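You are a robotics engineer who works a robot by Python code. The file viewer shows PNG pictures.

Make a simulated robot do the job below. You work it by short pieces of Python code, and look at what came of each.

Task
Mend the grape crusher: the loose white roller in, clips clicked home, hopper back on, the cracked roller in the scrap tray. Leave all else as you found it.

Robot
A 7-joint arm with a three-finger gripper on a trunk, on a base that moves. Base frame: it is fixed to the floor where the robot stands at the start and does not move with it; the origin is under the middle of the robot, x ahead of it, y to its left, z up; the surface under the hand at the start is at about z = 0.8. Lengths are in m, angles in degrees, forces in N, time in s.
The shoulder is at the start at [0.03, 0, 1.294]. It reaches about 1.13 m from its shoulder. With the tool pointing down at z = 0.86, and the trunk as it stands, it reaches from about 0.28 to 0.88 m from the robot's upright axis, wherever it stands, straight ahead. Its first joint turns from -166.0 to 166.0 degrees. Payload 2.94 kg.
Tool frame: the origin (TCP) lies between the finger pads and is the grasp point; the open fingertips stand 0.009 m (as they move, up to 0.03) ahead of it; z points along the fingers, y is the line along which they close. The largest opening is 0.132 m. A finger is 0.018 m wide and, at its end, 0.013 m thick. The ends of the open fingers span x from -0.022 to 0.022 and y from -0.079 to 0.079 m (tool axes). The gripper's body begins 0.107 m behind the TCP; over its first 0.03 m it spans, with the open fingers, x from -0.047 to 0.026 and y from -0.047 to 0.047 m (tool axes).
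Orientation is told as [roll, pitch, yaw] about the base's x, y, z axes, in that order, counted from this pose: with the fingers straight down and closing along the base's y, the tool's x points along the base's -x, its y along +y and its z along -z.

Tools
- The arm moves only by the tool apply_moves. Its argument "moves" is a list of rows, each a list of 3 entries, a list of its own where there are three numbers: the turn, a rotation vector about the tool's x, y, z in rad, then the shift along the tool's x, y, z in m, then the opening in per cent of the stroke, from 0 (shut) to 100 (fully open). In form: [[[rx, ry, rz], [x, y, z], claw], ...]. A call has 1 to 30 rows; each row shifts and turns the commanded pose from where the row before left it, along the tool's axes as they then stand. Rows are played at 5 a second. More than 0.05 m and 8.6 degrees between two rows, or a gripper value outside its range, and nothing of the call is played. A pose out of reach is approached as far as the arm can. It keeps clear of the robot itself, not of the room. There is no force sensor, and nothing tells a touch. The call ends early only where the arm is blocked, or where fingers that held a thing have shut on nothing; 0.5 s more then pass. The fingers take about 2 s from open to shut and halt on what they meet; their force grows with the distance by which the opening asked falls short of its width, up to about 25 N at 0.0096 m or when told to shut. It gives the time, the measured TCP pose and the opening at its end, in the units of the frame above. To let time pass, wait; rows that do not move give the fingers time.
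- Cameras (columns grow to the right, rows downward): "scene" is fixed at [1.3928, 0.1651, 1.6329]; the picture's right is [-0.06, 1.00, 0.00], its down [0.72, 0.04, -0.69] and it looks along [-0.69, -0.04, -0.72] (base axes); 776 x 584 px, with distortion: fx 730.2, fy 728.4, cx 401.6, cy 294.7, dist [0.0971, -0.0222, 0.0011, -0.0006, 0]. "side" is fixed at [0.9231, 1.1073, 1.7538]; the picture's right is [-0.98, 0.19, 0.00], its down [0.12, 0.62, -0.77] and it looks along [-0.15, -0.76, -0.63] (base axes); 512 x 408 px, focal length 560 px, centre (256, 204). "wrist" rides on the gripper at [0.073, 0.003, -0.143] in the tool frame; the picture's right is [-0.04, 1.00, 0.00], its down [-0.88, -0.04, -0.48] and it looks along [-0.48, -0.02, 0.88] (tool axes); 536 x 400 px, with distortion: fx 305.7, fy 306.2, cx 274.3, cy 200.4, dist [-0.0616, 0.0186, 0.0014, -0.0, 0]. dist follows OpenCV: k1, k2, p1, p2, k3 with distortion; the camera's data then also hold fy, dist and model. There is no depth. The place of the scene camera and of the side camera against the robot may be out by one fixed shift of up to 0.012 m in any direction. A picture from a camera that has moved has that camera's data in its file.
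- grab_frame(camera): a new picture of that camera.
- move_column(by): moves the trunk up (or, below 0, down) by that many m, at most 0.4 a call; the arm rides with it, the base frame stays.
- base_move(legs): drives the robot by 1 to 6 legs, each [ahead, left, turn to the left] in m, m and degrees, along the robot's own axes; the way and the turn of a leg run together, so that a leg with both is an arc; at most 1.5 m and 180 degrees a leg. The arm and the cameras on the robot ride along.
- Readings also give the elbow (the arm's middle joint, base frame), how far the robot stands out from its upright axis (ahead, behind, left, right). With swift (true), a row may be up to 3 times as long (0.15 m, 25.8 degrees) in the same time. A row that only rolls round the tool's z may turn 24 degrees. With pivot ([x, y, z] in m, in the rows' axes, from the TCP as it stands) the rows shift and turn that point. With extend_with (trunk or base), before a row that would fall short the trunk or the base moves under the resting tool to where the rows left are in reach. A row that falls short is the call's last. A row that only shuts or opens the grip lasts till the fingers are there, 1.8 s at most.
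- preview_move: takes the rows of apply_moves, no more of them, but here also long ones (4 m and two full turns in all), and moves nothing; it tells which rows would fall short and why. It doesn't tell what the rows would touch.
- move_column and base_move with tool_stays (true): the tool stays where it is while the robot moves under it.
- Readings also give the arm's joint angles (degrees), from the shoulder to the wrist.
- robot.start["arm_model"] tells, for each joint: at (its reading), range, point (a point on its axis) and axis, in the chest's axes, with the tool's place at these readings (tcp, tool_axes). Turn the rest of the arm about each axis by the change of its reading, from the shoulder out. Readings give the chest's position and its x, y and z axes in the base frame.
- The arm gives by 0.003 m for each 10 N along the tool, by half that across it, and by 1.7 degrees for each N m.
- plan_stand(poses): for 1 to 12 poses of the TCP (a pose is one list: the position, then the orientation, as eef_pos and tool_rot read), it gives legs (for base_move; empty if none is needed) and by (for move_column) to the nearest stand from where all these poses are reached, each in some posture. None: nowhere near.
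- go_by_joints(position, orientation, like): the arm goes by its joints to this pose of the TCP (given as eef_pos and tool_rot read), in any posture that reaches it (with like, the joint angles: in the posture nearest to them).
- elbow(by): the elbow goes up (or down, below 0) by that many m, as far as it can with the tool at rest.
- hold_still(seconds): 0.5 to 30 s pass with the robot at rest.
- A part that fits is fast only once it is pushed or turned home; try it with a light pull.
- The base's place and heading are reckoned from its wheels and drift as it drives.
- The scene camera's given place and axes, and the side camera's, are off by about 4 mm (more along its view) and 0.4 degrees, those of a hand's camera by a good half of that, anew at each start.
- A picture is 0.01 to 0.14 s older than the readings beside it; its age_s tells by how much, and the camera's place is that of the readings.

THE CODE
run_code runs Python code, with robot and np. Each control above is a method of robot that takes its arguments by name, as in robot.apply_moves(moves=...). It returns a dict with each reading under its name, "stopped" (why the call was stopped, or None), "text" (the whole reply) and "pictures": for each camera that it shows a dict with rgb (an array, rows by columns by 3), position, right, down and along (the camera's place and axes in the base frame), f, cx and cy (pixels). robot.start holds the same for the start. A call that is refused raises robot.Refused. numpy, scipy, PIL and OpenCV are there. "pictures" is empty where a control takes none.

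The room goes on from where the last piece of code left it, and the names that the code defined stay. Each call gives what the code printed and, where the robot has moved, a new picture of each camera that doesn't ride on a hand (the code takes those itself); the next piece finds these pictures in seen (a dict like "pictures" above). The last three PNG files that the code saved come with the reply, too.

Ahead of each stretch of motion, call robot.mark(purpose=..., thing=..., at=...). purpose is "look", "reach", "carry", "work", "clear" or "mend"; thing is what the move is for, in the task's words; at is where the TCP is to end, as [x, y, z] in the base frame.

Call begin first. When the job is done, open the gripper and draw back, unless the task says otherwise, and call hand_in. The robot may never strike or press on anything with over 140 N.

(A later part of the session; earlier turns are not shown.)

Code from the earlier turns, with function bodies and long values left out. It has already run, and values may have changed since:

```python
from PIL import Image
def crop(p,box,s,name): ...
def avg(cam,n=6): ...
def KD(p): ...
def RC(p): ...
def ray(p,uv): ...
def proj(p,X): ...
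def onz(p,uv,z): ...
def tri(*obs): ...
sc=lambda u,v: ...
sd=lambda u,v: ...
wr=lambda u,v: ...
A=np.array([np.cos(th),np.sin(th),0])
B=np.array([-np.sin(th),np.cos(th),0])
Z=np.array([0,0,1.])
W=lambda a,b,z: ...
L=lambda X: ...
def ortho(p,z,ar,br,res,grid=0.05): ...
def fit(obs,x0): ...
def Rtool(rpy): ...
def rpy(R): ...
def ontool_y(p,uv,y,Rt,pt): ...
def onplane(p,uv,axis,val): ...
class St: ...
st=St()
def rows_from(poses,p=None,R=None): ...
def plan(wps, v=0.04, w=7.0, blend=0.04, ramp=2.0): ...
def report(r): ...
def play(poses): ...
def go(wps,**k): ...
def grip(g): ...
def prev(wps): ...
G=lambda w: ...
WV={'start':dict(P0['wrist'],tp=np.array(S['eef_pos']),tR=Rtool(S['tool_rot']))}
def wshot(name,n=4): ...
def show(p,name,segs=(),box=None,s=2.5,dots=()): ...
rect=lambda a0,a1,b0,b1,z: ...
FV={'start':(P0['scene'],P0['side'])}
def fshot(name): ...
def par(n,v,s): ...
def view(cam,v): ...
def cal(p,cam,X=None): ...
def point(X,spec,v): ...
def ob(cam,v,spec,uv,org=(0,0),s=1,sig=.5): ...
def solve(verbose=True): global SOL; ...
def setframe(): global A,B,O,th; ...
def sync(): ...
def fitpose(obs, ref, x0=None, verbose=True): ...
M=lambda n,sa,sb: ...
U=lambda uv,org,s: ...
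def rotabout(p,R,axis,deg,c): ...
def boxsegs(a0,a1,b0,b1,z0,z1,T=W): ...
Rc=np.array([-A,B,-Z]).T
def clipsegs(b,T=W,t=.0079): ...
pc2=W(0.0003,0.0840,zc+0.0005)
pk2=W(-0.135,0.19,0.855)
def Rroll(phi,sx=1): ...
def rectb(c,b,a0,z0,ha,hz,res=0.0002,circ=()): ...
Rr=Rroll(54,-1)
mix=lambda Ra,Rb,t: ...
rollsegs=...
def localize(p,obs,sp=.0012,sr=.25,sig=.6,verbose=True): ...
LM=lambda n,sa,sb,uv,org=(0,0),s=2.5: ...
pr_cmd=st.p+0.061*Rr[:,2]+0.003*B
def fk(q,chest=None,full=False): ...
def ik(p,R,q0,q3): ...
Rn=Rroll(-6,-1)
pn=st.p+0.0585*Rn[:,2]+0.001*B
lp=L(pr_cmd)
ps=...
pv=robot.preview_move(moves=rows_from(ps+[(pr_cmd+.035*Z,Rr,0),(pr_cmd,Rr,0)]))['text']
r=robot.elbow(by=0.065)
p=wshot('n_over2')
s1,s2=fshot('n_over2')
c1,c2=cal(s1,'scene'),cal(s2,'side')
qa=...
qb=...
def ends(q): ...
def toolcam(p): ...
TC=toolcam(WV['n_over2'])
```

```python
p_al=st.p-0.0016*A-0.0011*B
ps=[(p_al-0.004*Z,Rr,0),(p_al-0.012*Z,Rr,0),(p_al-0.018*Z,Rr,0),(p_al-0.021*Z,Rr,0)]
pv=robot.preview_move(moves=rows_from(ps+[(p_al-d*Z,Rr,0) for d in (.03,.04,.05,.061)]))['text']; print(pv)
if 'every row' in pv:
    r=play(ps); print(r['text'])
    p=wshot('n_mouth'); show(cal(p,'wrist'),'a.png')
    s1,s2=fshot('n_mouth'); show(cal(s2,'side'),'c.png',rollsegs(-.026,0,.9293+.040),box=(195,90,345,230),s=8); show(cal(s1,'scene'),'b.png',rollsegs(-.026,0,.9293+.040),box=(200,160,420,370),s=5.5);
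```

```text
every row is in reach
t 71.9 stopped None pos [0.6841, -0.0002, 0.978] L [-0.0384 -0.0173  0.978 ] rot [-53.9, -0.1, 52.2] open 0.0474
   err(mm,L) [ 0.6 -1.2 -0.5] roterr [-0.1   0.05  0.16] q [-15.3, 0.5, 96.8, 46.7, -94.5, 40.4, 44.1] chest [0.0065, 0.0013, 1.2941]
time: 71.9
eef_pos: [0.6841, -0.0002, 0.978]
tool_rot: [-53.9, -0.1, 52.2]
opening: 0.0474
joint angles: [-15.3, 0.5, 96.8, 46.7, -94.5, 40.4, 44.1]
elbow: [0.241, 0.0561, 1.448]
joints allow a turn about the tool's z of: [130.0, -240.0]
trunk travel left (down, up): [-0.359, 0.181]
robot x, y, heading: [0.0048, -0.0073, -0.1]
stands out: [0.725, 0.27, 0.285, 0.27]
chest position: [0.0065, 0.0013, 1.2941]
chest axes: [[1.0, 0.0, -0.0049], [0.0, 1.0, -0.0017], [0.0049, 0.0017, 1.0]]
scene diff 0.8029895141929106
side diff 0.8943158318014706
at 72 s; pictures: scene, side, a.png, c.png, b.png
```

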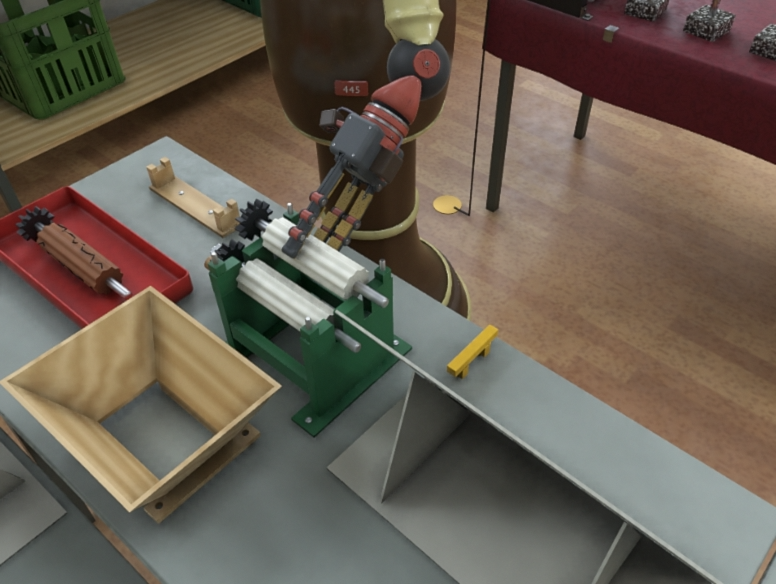

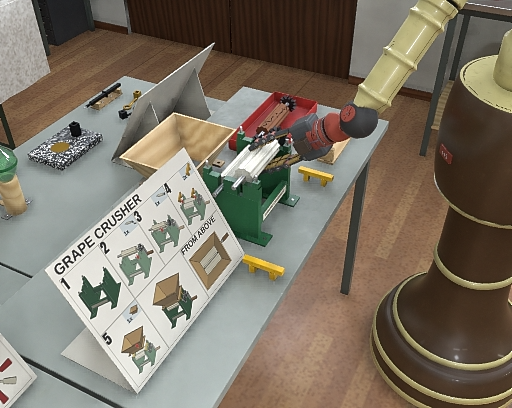

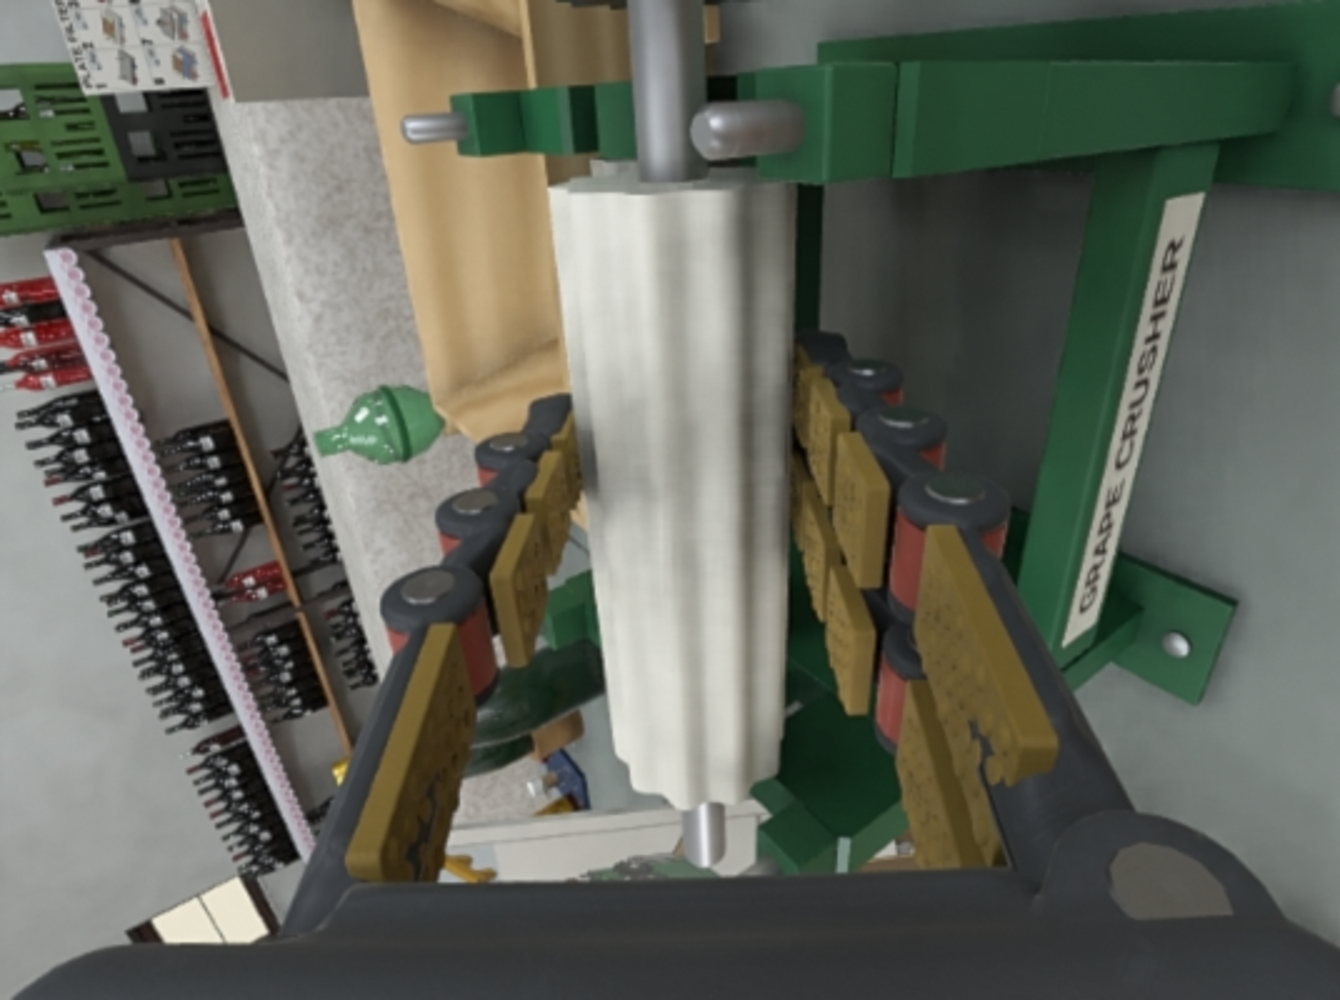

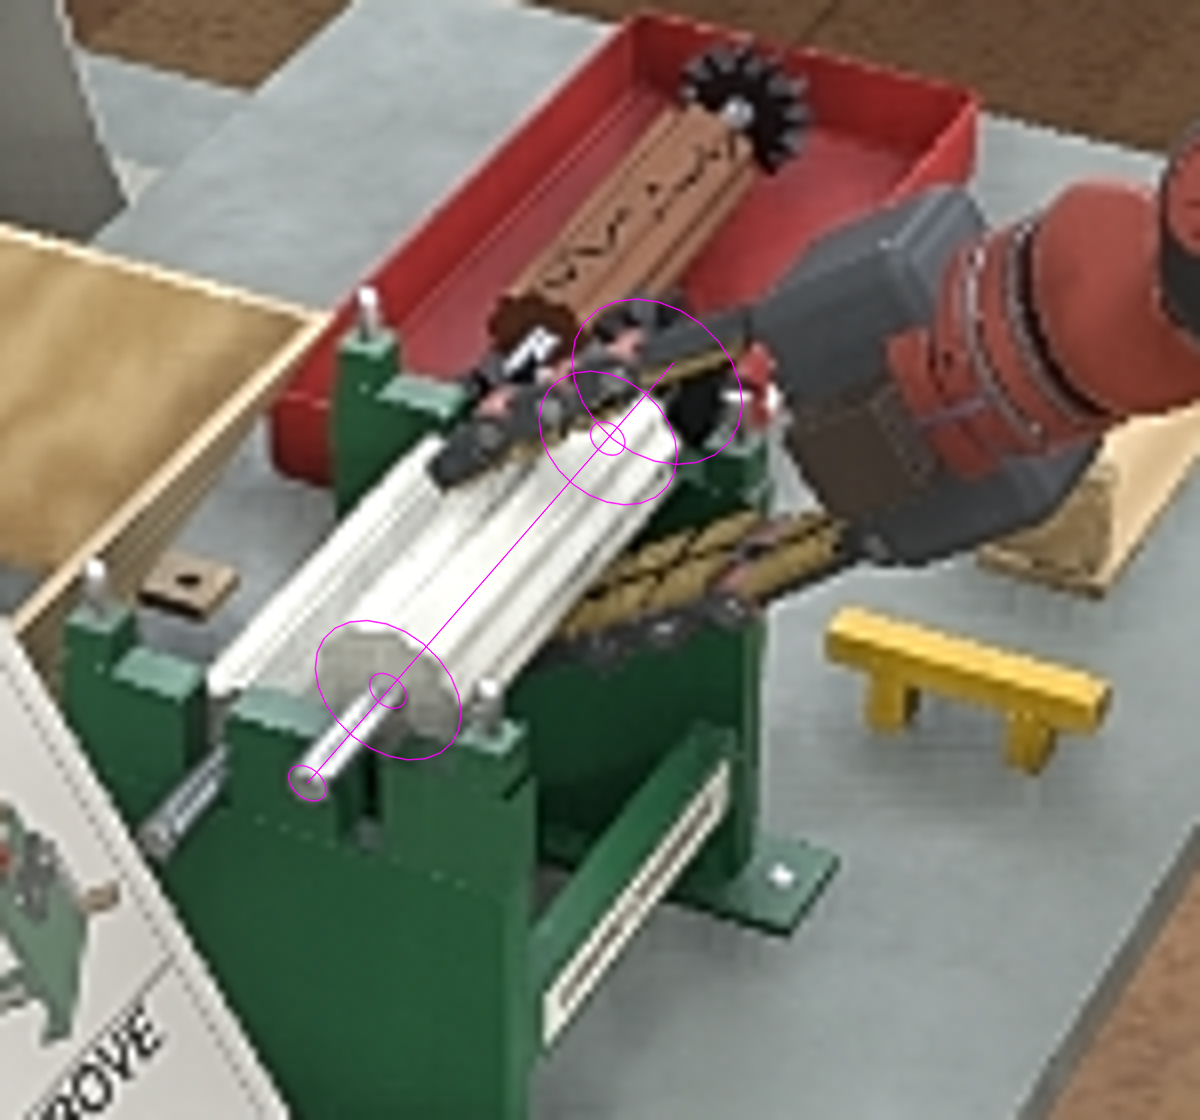

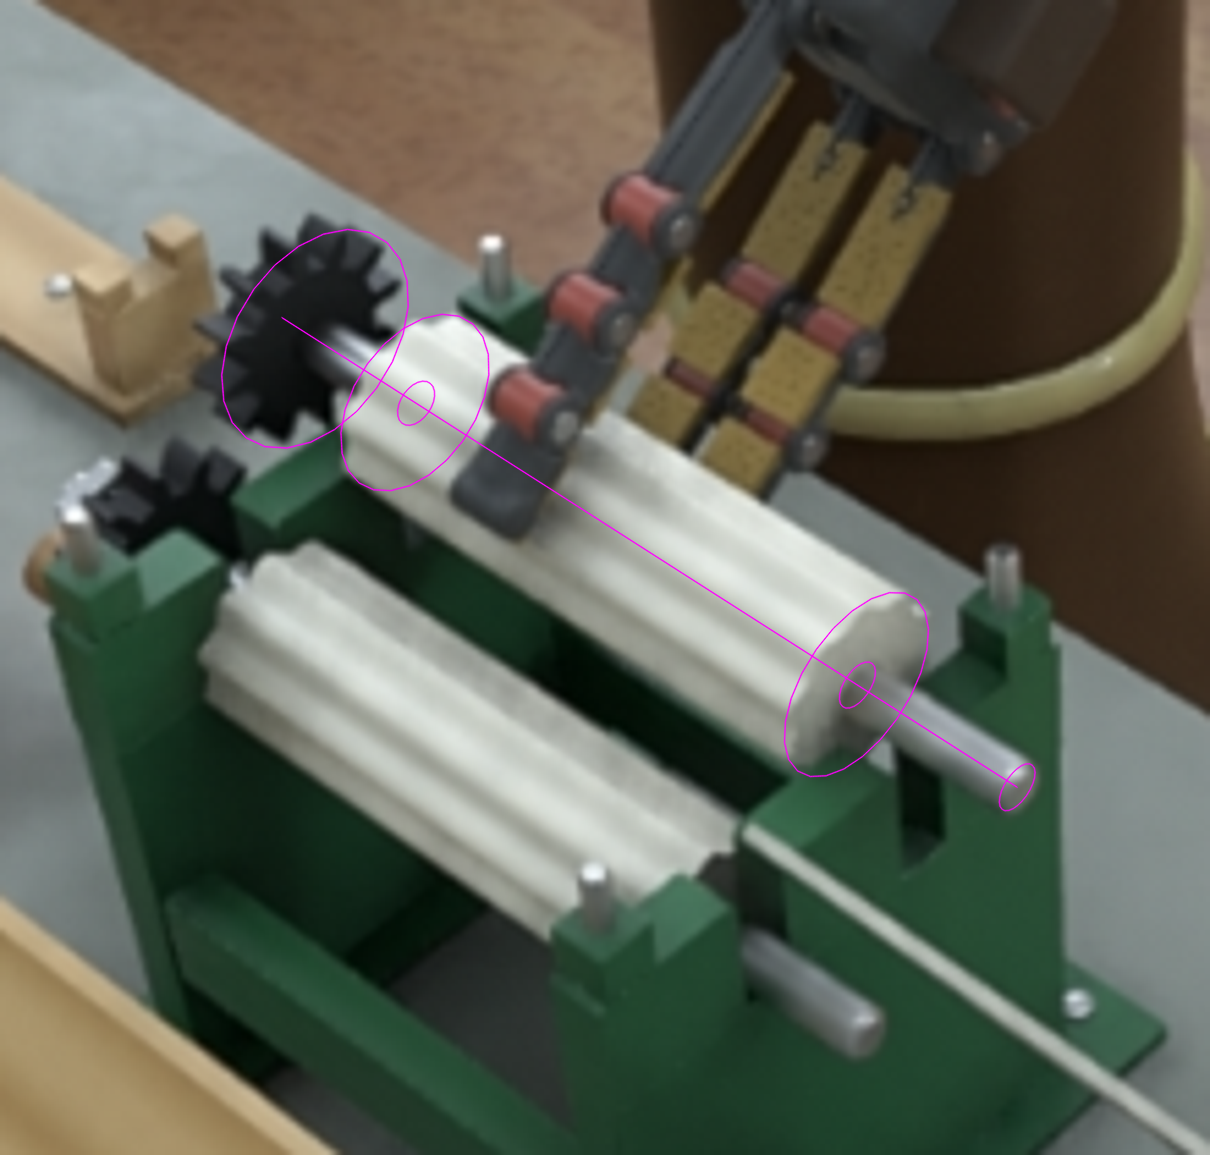

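```python
p0=st.p+0.0005*B+0.0002*A
r=play([(p0-d*Z,Rr,0) for d in (.003,.007,.011,.015,.020,.025,.030,.035,.038,.040)]); print(r['text'])
p=wshot('n_in'); show(cal(p,'wrist'),'a.png')
s1,s2=fshot('n_in'); show(cal(s2,'side'),'c.png',rollsegs(-.026,0,.9293),box=(195,110,345,230),s=8); show(cal(s1,'scene'),'b.png',rollsegs(-.026,0,.9293),box=(185,170,420,370),s=5.5);
```

```text
t 74.1 stopped None pos [0.6852, -0.0002, 0.9399] L [-0.0375 -0.0166  0.9399] rot [-53.9, 0.2, 52.3] open 0.0474
   err(mm,L) [ 1.2 -1.   1.4] roterr [-0.1   0.15 -0.14] q [-15.4, 7.2, 96.6, 43.0, -97.5, 40.8, 47.9] chest [0.0064, 0.0014, 1.2941]
time: 74.1
eef_pos: [0.6852, -0.0002, 0.9399]
tool_rot: [-53.9, 0.2, 52.3]
opening: 0.0474
joint angles: [-15.4, 7.2, 96.6, 43.0, -97.5, 40.8, 47.9]
elbow: [0.2579, 0.0636, 1.4238]
joints allow a turn about the tool's z of: [120.0, -250.0]
trunk travel left (down, up): [-0.359, 0.181]
robot x, y, heading: [0.0048, -0.0073, -0.1]
stands out: [0.726, 0.27, 0.285, 0.27]
chest position: [0.0064, 0.0014, 1.2941]
chest axes: [[1.0, 0.0, -0.0048], [0.0, 1.0, -0.0017], [0.0048, 0.0017, 1.0]]
scene diff 0.8008034999764628
side diff 0.8943094490400327
at 74 s; pictures: scene, side, a.png, c.png, b.png
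```

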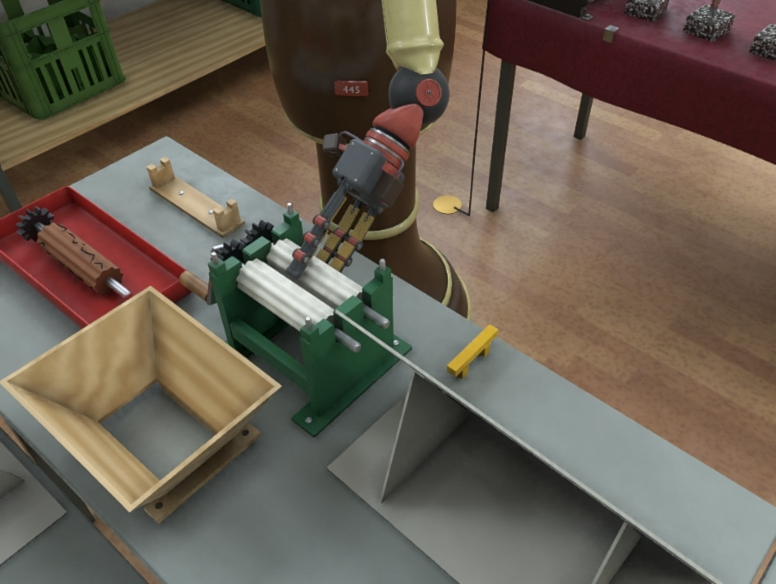

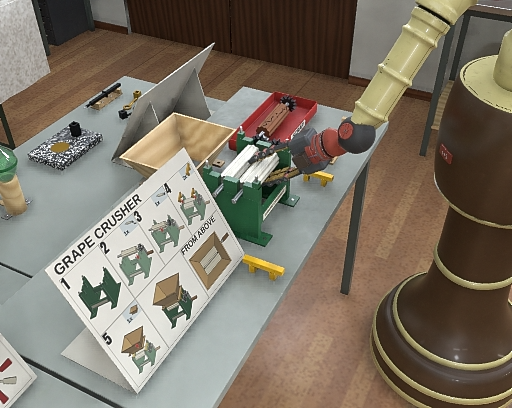

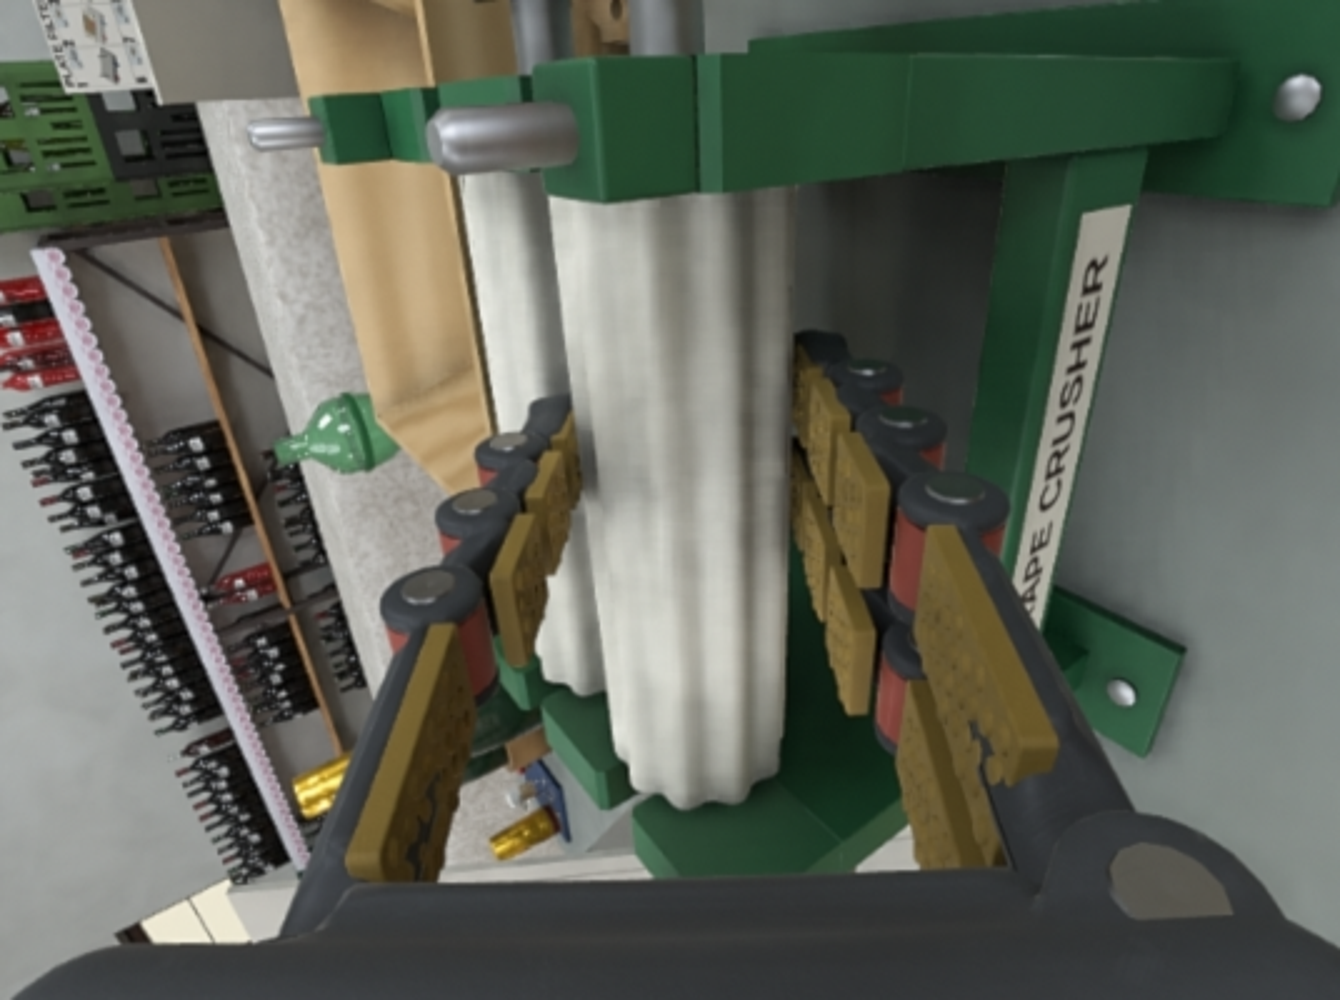

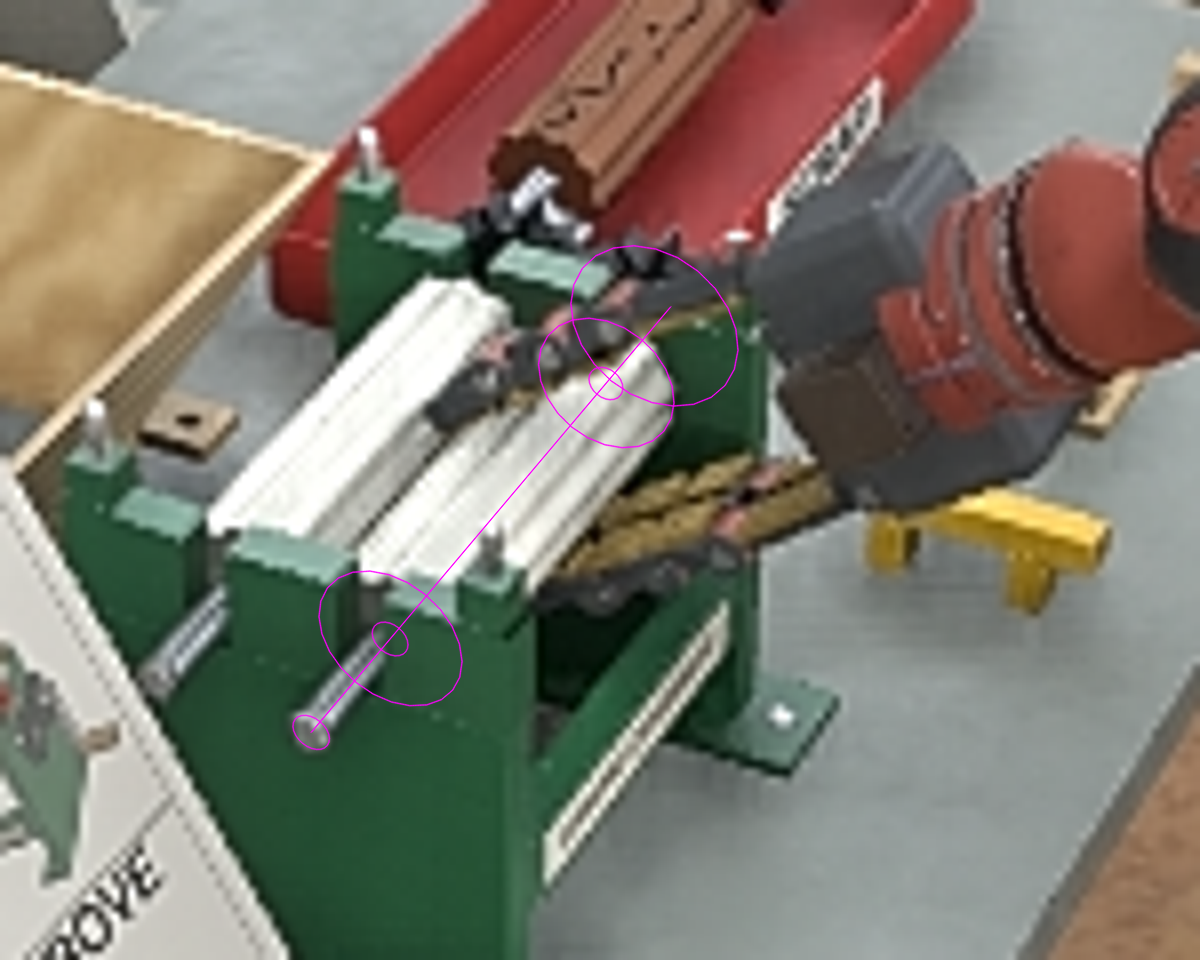

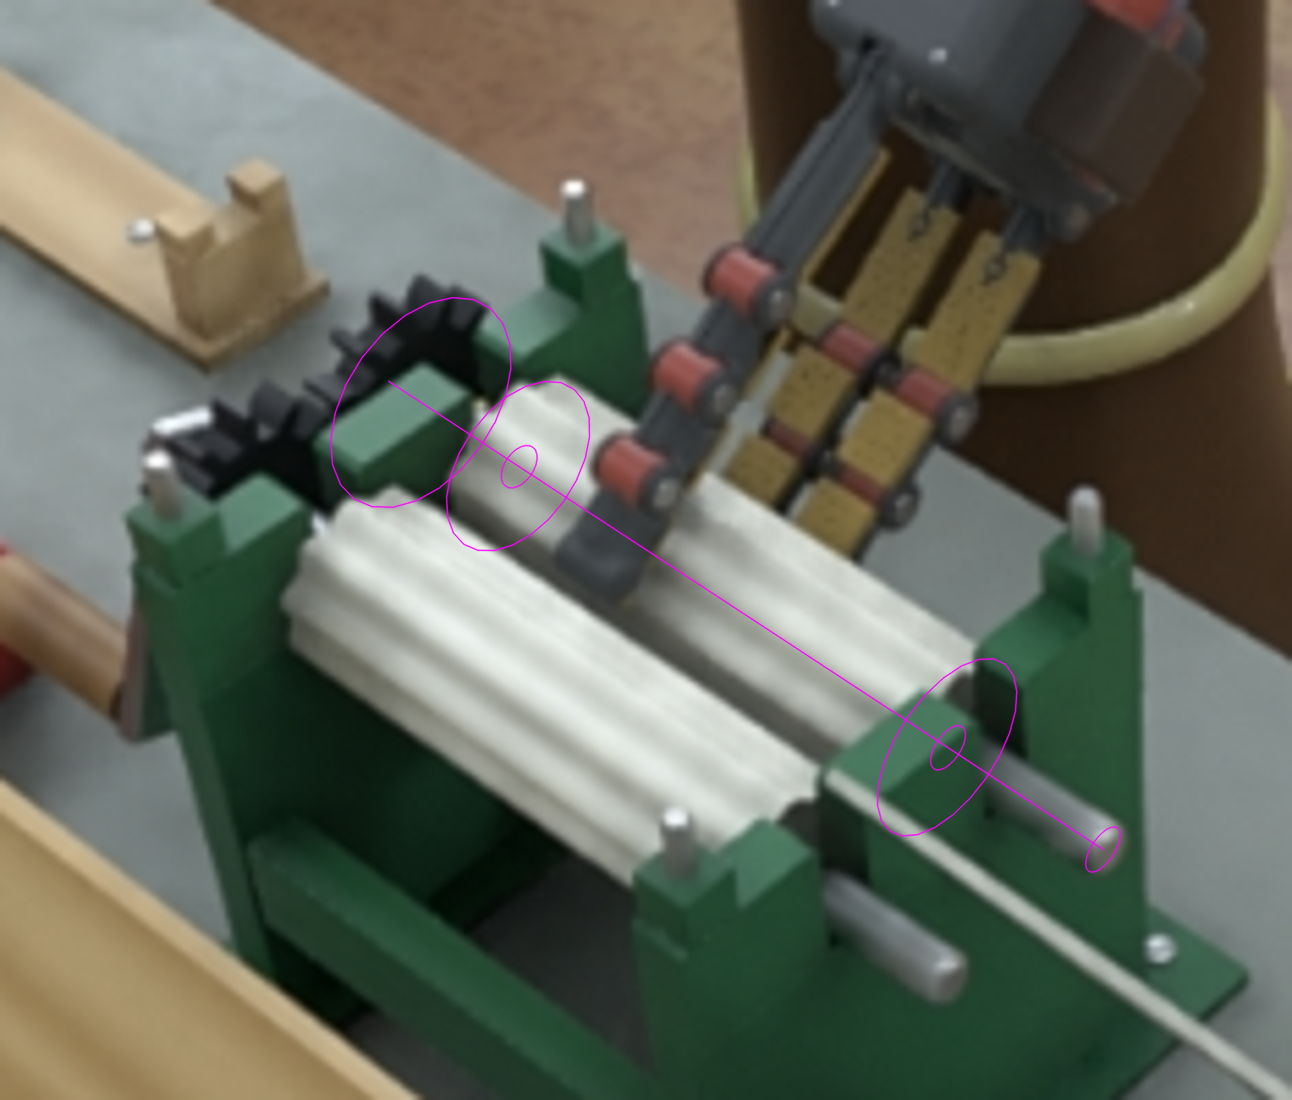

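```python
Image.fromarray(np.hstack([show(FV[k][0],None,box=(165,235,235,315),s=8) for k in('c2_pre','n_in')])).save('a.png')
X,e=tri((cal(WV['hop_pre'],'wrist'),U((295,344),(0,0),2.5)),(cal(WV['c1_pre'],'wrist'),U((398,368),(0,0),2.5)),(cal(WV['start'],'wrist'),U((803,533),(0,0),2)))
h=L(X); print(h,e,np.degrees(np.arctan2(h[0]-.026,.9293-h[2])),np.hypot(h[0]-.026,.9293-h[2]))
rad=np.hypot(h[0]-.026,.9293-h[2])
Image.fromarray(np.hstack([show(cal(FV[k][0],'scene'),None,box=(165,235,235,315),s=8,dots=[W(.026+rad*np.sin(t),h[1],.9293-rad*np.cos(t)) for t in np.radians([-15,0,15,30,45,60])]) for k in('c2_pre','n_in')])).save('a.png')
```

```text
[ 0.0242 -0.206   0.8588] [0.0007 0.0005 0.0003] -1.4659975932942764 0.07055623456955999
at 74 s; pictures: a.png
```

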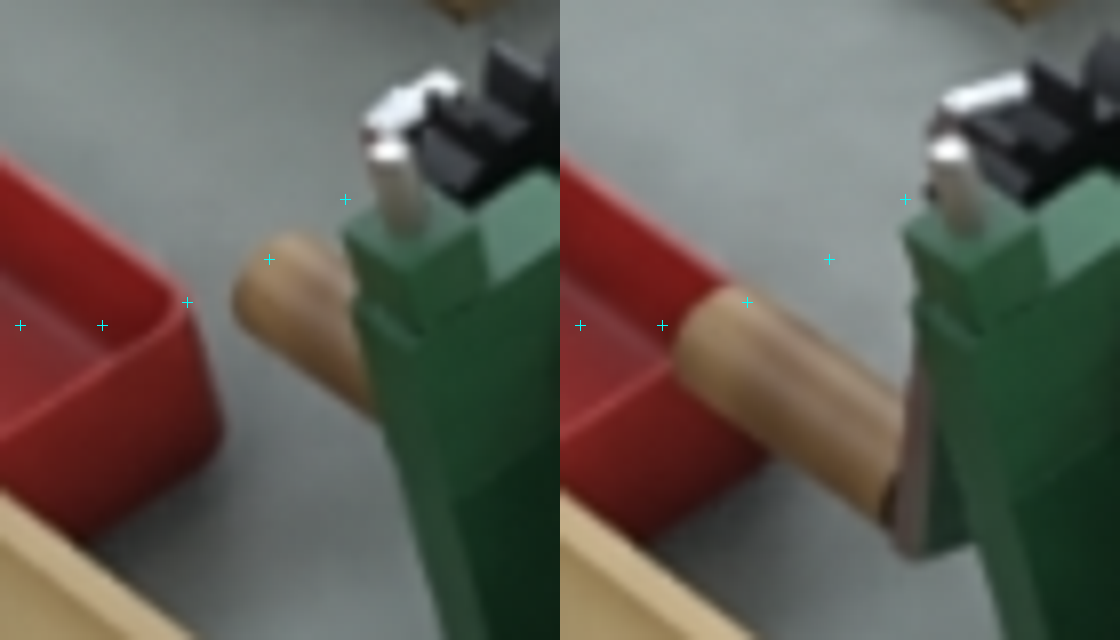

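```python
pb=st.p-0.125*Rr[:,2]
robot.mark(purpose='clear',thing='loose white roller',at=pb.tolist())
r=grip(G(.059))
ps=plan([(pb,Rr,G(.059))],v=0.04,ramp=2)
ps_all=plan([(st.p-0.11*Rr[:,2],Rr,G(.059)),(W(-0.165,0.06,1.0),mix(Rc,Rr,.7),G(.045)),(W(-0.135,0.19,0.935),Rc,G(.032)),(W(-0.135,0.19,0.89),Rc,G(.03))],v=0.04,w=8,blend=0.03)
print(robot.preview_move(moves=rows_from(ps))['text'],'|',len(ps_all),robot.preview_move(moves=rows_from(ps_all))['text'])
q0,_=ik(pb,Rr,st.last['joint angles'],96); print(q0)
for q3 in (20,35,50):
    q1,e=ik(W(-0.135,0.19,0.90),Rc,[-17.5,59.1,22.3,55.6,-0.2,42.9,55.2],q3); print(q1)
    for t in np.linspace(0,1,9):
        a,b=fk(q0+(q1-q0)*t); tips=np.array([L(a+b@[x,y,.03]) for x in(-.022,.022) for y in(-.045,.045)]); print('  ',L(a),rpy(b).round(0),tips[:,0].max().round(3),tips[:,2].min().round(3))
s1,s2=fshot('n_rel'); show(cal(s1,'scene'),'b.png',box=(165,170,420,370),s=5);
```

```text
t 75.1 stopped None pos [0.6857, -0.0, 0.9404] L [-0.0372 -0.0162  0.9404] rot [-53.9, 0.1, 52.3] open 0.0592
   err(mm,L) [ 1.5 -0.6  1.9] roterr [-0.1   0.09 -0.06] q [-15.4, 7.3, 96.4, 42.9, -97.4, 40.7, 47.8] chest [0.0059, 0.0014, 1.2942]
every row is in reach | 19 every row is in reach
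[-25.6 -11.   96.   61.7 -88.6  46.1  47.4]
[-17.4  56.5  20.   58.2   0.3  45.2  54.8]
   [-0.14   -0.0156  1.0118] [-54.   0.  52.] -0.089 0.958
   [-0.1301 -0.0073  1.008 ] [-49.  -4.  41.] -0.075 0.953
   [-0.1248  0.0062  0.9991] [-43.  -8.  30.] -0.068 0.944
   [-0.1233  0.0252  0.9861] [-36. -10.  18.] -0.067 0.932
   [-0.1244  0.0497  0.9701] [-28. -11.   7.] -0.071 0.919
   [-0.1273  0.0793  0.9522] [-21. -11.  -5.] -0.079 0.905
   [-0.1308  0.1133  0.9338] [-13.  -8. -17.] -0.09 0.892
   [-0.1338  0.1507  0.916 ] [ -6.  -5. -27.] -0.102 0.88
   [-0.1356  0.1903  0.9   ] [ -0.   0. -38.] -0.114 0.87
[-17.4  50.8  35.   45.7   0.2  48.4  54.9]
   [-0.14   -0.0156  1.0118] [-54.   0.  52.] -0.089 0.958
   [-0.1293 -0.0086  1.0066] [-49.  -5.  41.] -0.074 0.951
   [-0.1235  0.0035  0.9966] [-43.  -8.  30.] -0.066 0.941
   [-0.1217  0.0213  0.9827] [-36. -11.  18.] -0.065 0.929
   [-0.1229  0.045   0.9662] [-29. -12.   6.] -0.069 0.915
   [-0.126   0.0744  0.9483] [-21. -11.  -6.] -0.078 0.901
   [-0.1298  0.109   0.9304] [-14.  -9. -17.] -0.089 0.888
   [-0.1333  0.1479  0.9137] [ -7.  -5. -28.] -0.101 0.877
   [-0.1355  0.1899  0.8995] [ -0.  -0. -38.] -0.113 0.869
[-17.4  46.6  50.   30.    0.2  53.3  54.9]
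   [-0.14   -0.0156  1.0118] [-54.   0.  52.] -0.089 0.958
   [-0.1272 -0.0086  1.0063] [-50.  -5.  41.] -0.072 0.951
   [-0.1198  0.003   0.9958] [-44.  -9.  29.] -0.063 0.94
   [-0.117   0.02    0.9813] [-37. -12.  17.] -0.061 0.927
   [-0.1179  0.043   0.9641] [-30. -13.   5.] -0.065 0.912
   [-0.1213  0.0721  0.9458] [-22. -12.  -7.] -0.074 0.897
   [-0.1262  0.1069  0.9279] [-14. -10. -18.] -0.086 0.885
   [-0.1313  0.1466  0.912 ] [ -7.  -6. -28.] -0.1 0.875
   [-0.1355  0.1899  0.8995] [ -0.   0. -38.] -0.113 0.869
scene diff 0.8020745068963894
side diff 0.8932722503063726
at 75 s; pictures: scene, side, b.png
```

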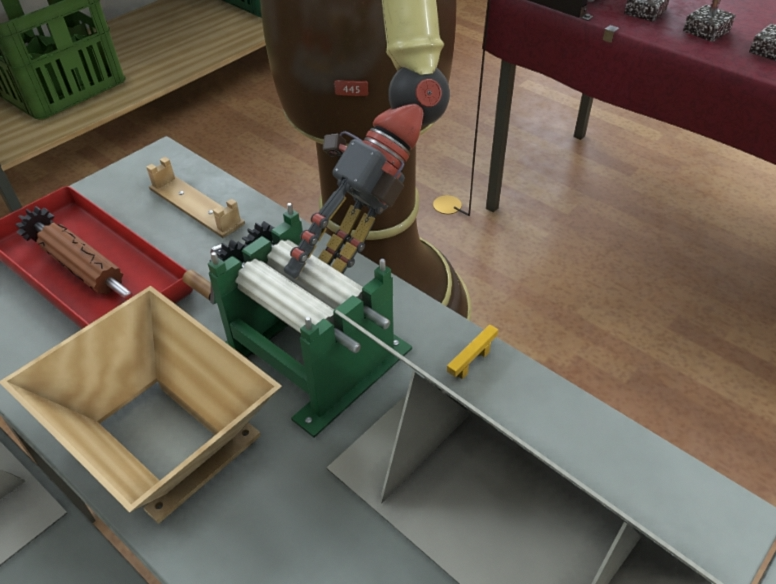

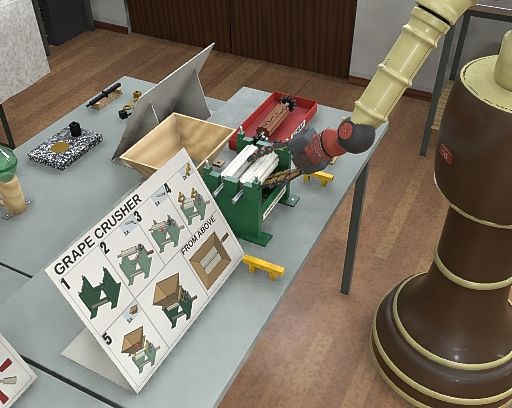

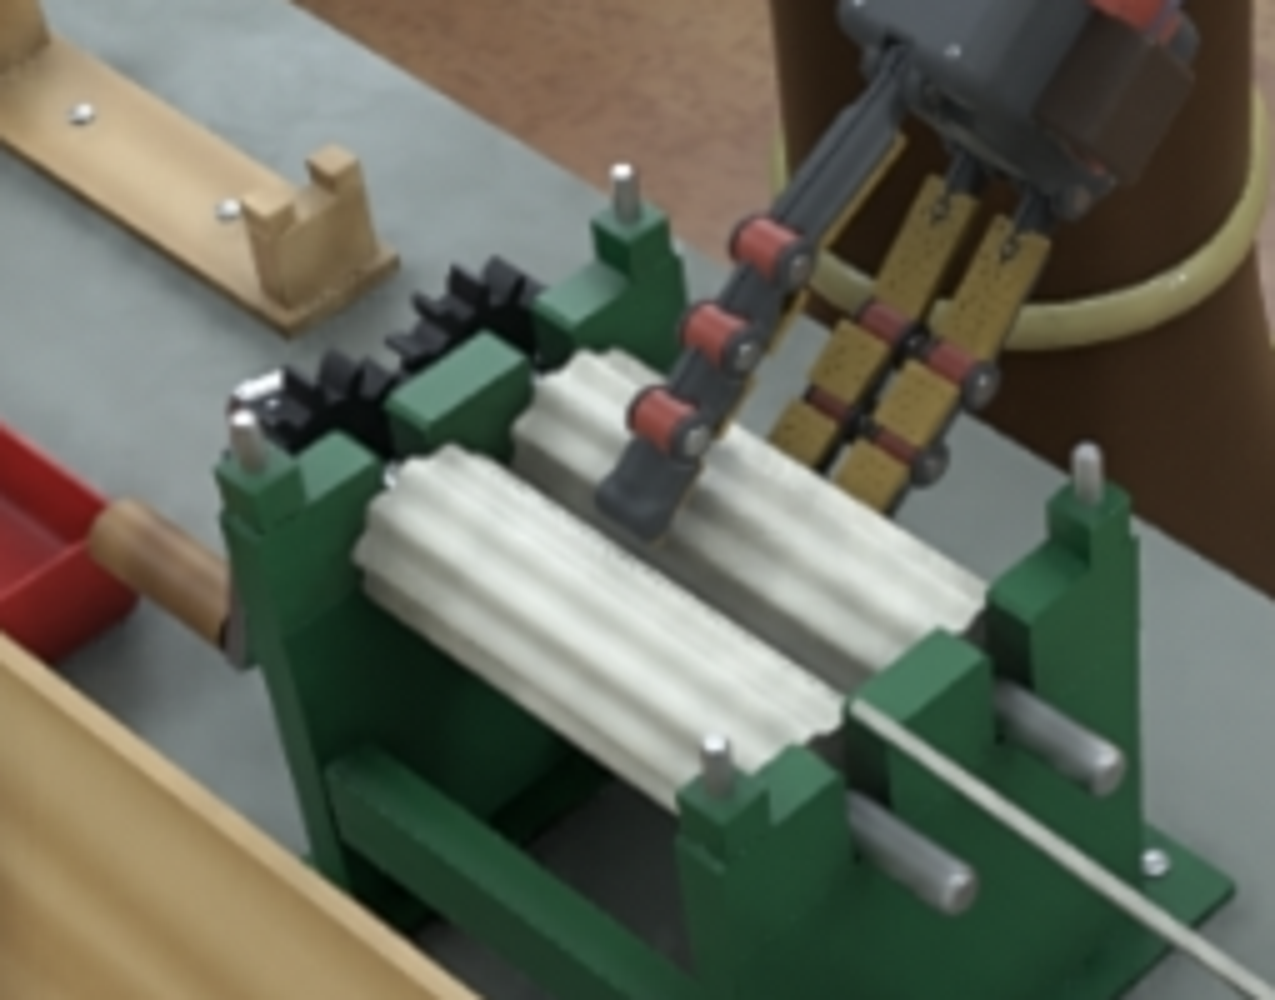

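```python
pm,Rm=W(-0.165,0.135,0.995),mix(Rc,Rr,.6)
ps=plan([(st.p-0.125*Rr[:,2],Rr,G(.059)),(W(-0.165,0.05,1.01),mix(Rc,Rr,.82),G(.045)),(pm,Rm,G(.03))],v=0.04,w=8,blend=0.03)
pv=robot.preview_move(moves=rows_from(ps))['text']; print(len(ps),pv)
if 'every row' in pv:
    robot.mark(purpose='reach',thing='second clip',at=pk2.tolist())
    r=play(ps)
    q0=np.array(r['joint angles']); tp_=W(-0.135,0.1893,0.885); ok='out of reach' not in r['text']
    for q3 in (10,22,35):
        q1,e=ik(tp_,Rc,[-17.5,59.1,22.3,55.6,-0.2,42.9,55.2],q3)
        for t in np.linspace(0,1,9):
            a,b=fk(q0+(q1-q0)*t); tips=np.array([L(a+b@[x,y,.03]) for x in(-.022,.022) for y in(-.03,.03)])
            if q3==22: print('  ',L(a),rpy(b).round(0),tips[:,0].max().round(3),tips[:,2].min().round(3))
            ok&=(tips[:,0].max()<-0.09)&(tips[:,2].min()>0.848)
    print(ok)
    if ok:
        q1,e=ik(tp_,Rc,[-17.5,59.1,22.3,55.6,-0.2,42.9,55.2],22)
        r=robot.go_by_joints(position=tp_.tolist(),orientation=rpy(Rc).tolist(),like=q1.tolist()); st.p,st.R=tp_,Rc; report(r)
        p=wshot('k2_pre'); show(cal(p,'wrist'),'a.png',clipsegs(0,T=lambda a,b,z:W(a-.135,b+.1893,z-.1365)))
```

```text
11 every row is in reach
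t 77.8 stopped None pos [0.6788, 0.1983, 0.993] L [-0.1638  0.1366  0.993 ] rot [-33.3, -10.7, 16.7] open 0.0311
   err(mm,L) [ 1.2  1.6 -2. ] roterr [ 0.27  0.18 -0.03] q [-30.0, 21.8, 69.5, 39.3, -43.3, 56.1, 43.6] chest [0.0059, 0.0046, 1.2941]
   [-0.1688  0.1354  0.9966] [-33. -11.  17.] -0.122 0.952
   [-0.1667  0.1401  0.9805] [-28. -11.  10.] -0.12 0.936
   [-0.1644  0.1457  0.9649] [-24. -10.   4.] -0.12 0.922
   [-0.1618  0.1521  0.95  ] [-19.  -9.  -3.] -0.12 0.909
   [-0.1585  0.1592  0.9358] [-15.  -8. -10.] -0.12 0.896
   [-0.1544  0.1667  0.9222] [-10.  -7. -17.] -0.119 0.885
   [-0.1492  0.1744  0.9093] [ -7.  -5. -24.] -0.118 0.874
   [-0.1427  0.1821  0.8971] [ -3.  -2. -31.] -0.116 0.865
   [-0.1349  0.1895  0.8854] [  0.   0. -38.] -0.113 0.855
True
t 80.2 stopped None pos [0.7338, 0.2216, 0.8842] L [-0.1345  0.1887  0.8842] rot [-0.4, 0.0, -37.8] open 0.0311
   err(mm,L) [ 0.5 -0.6 -0.8] roterr [0.4  0.   0.14] q [-17.5, 46.2, 54.1, 26.0, -0.3, 53.6, 55.4] chest [0.0074, 0.0033, 1.2935]
at 80 s; pictures: scene, side, a.png
```

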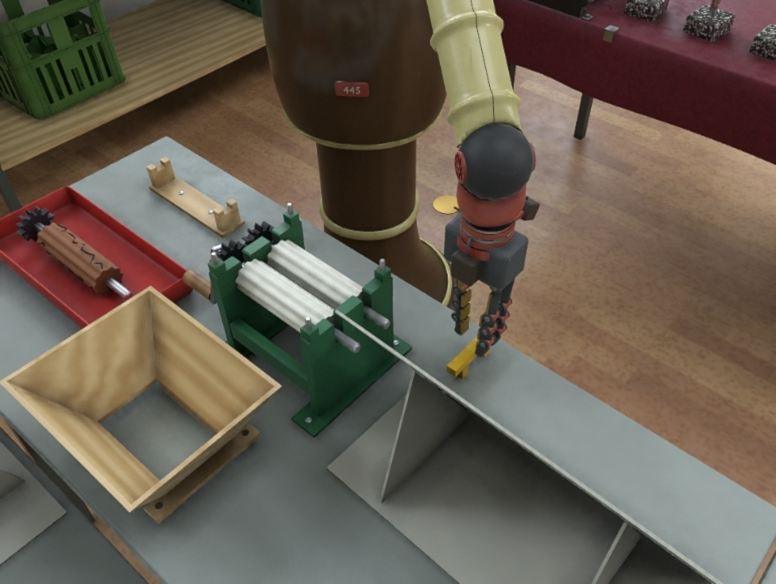

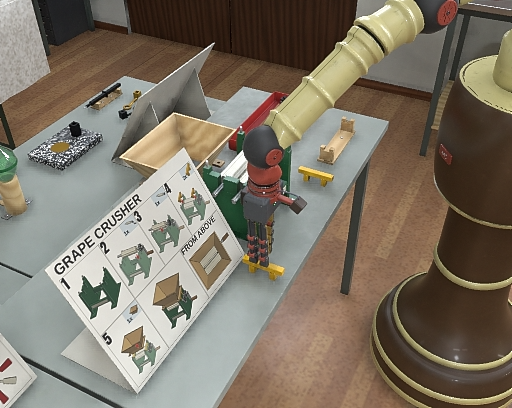

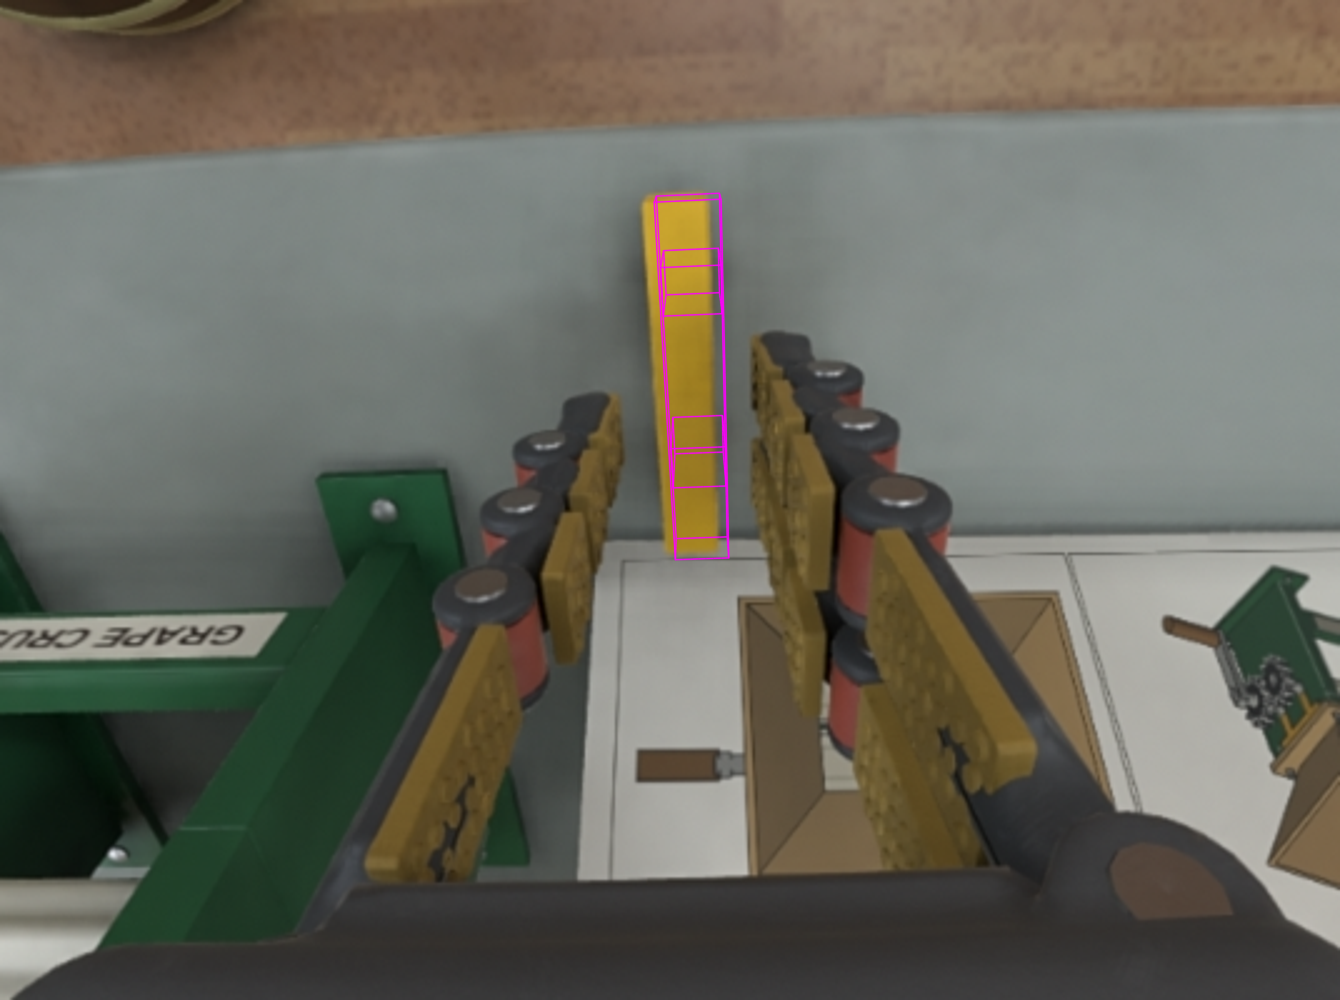

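```python
pg=st.p-0.0295*Z-0.0004*B
r=go([(pg,Rc,G(.026))],v=0.015)
r=grip(0)
p=wshot('k2_grip')
Image.fromarray(np.hstack([show(WV[k],None,box=(215,70,335,270),s=5) for k in('c2_up','k2_grip')])).save('a.png')
po=pc2+0.04*Z
ps=plan([(W(-0.135,0.189,1.05),Rc,0),(pc2+0.06*Z,Rc,0),(po,Rc,0)],v=0.04,blend=0.06)
pv=robot.preview_move(moves=rows_from(ps))['text']; print(len(ps),pv)
if 'every row' in pv and 0.0145<r['opening']<0.017:
    robot.mark(purpose='carry',thing='second clip',at=pc2.tolist())
    r=play(ps)
    p=wshot('k2_over'); show(p,'b.png')
    s1,s2=fshot('k2_over'); T=lambda a,b,z:W(a,b,z+.04)
    Image.fromarray(np.hstack([show(cal(s1,'scene'),None,clipsegs(.0852,T),box=(295,235,405,345),s=7),show(cal(s2,'side'),None,clipsegs(.0852,T),box=(198,135,268,205),s=11)])).save('c.png')
```

```text
t 81.5 stopped None pos [0.733, 0.2222, 0.8537] L [-0.1355  0.1886  0.8537] rot [-0.1, 0.0, -37.6] open 0.0261
   err(mm,L) [-0.5 -0.3 -1.8] roterr [ 0.1  -0.   -0.06] q [-17.4, 49.5, 53.3, 25.1, 0.0, 51.7, 55.1] chest [0.0074, 0.0032, 1.2935]
t 82.9 stopped None pos [0.7332, 0.2221, 0.8536] L [-0.1353  0.1887  0.8536] rot [-0.2, 0.0, -37.6] open 0.0161
   err(mm,L) [-0.3 -0.2 -1.9] roterr [ 0.2  -0.   -0.06] q [-17.4, 49.7, 53.2, 25.0, 0.0, 51.8, 55.1] chest [0.0075, 0.0032, 1.2934]
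11 every row is in reach
t 85.8 stopped None pos [0.7795, 0.0567, 1.0323] L [0.0024 0.086  1.0323] rot [-0.2, 0.0, -37.6] open 0.0161
   err(mm,L) [2.1 2.  0.6] roterr [ 0.2  -0.   -0.06] q [-4.2, 35.4, 50.1, 31.1, 0.0, 63.2, 41.9] chest [0.0073, 0.0019, 1.2954]
scene diff 0.803074836416702
side diff 0.8906297870710784
at 86 s; pictures: scene, side, a.png, b.png, c.png
```

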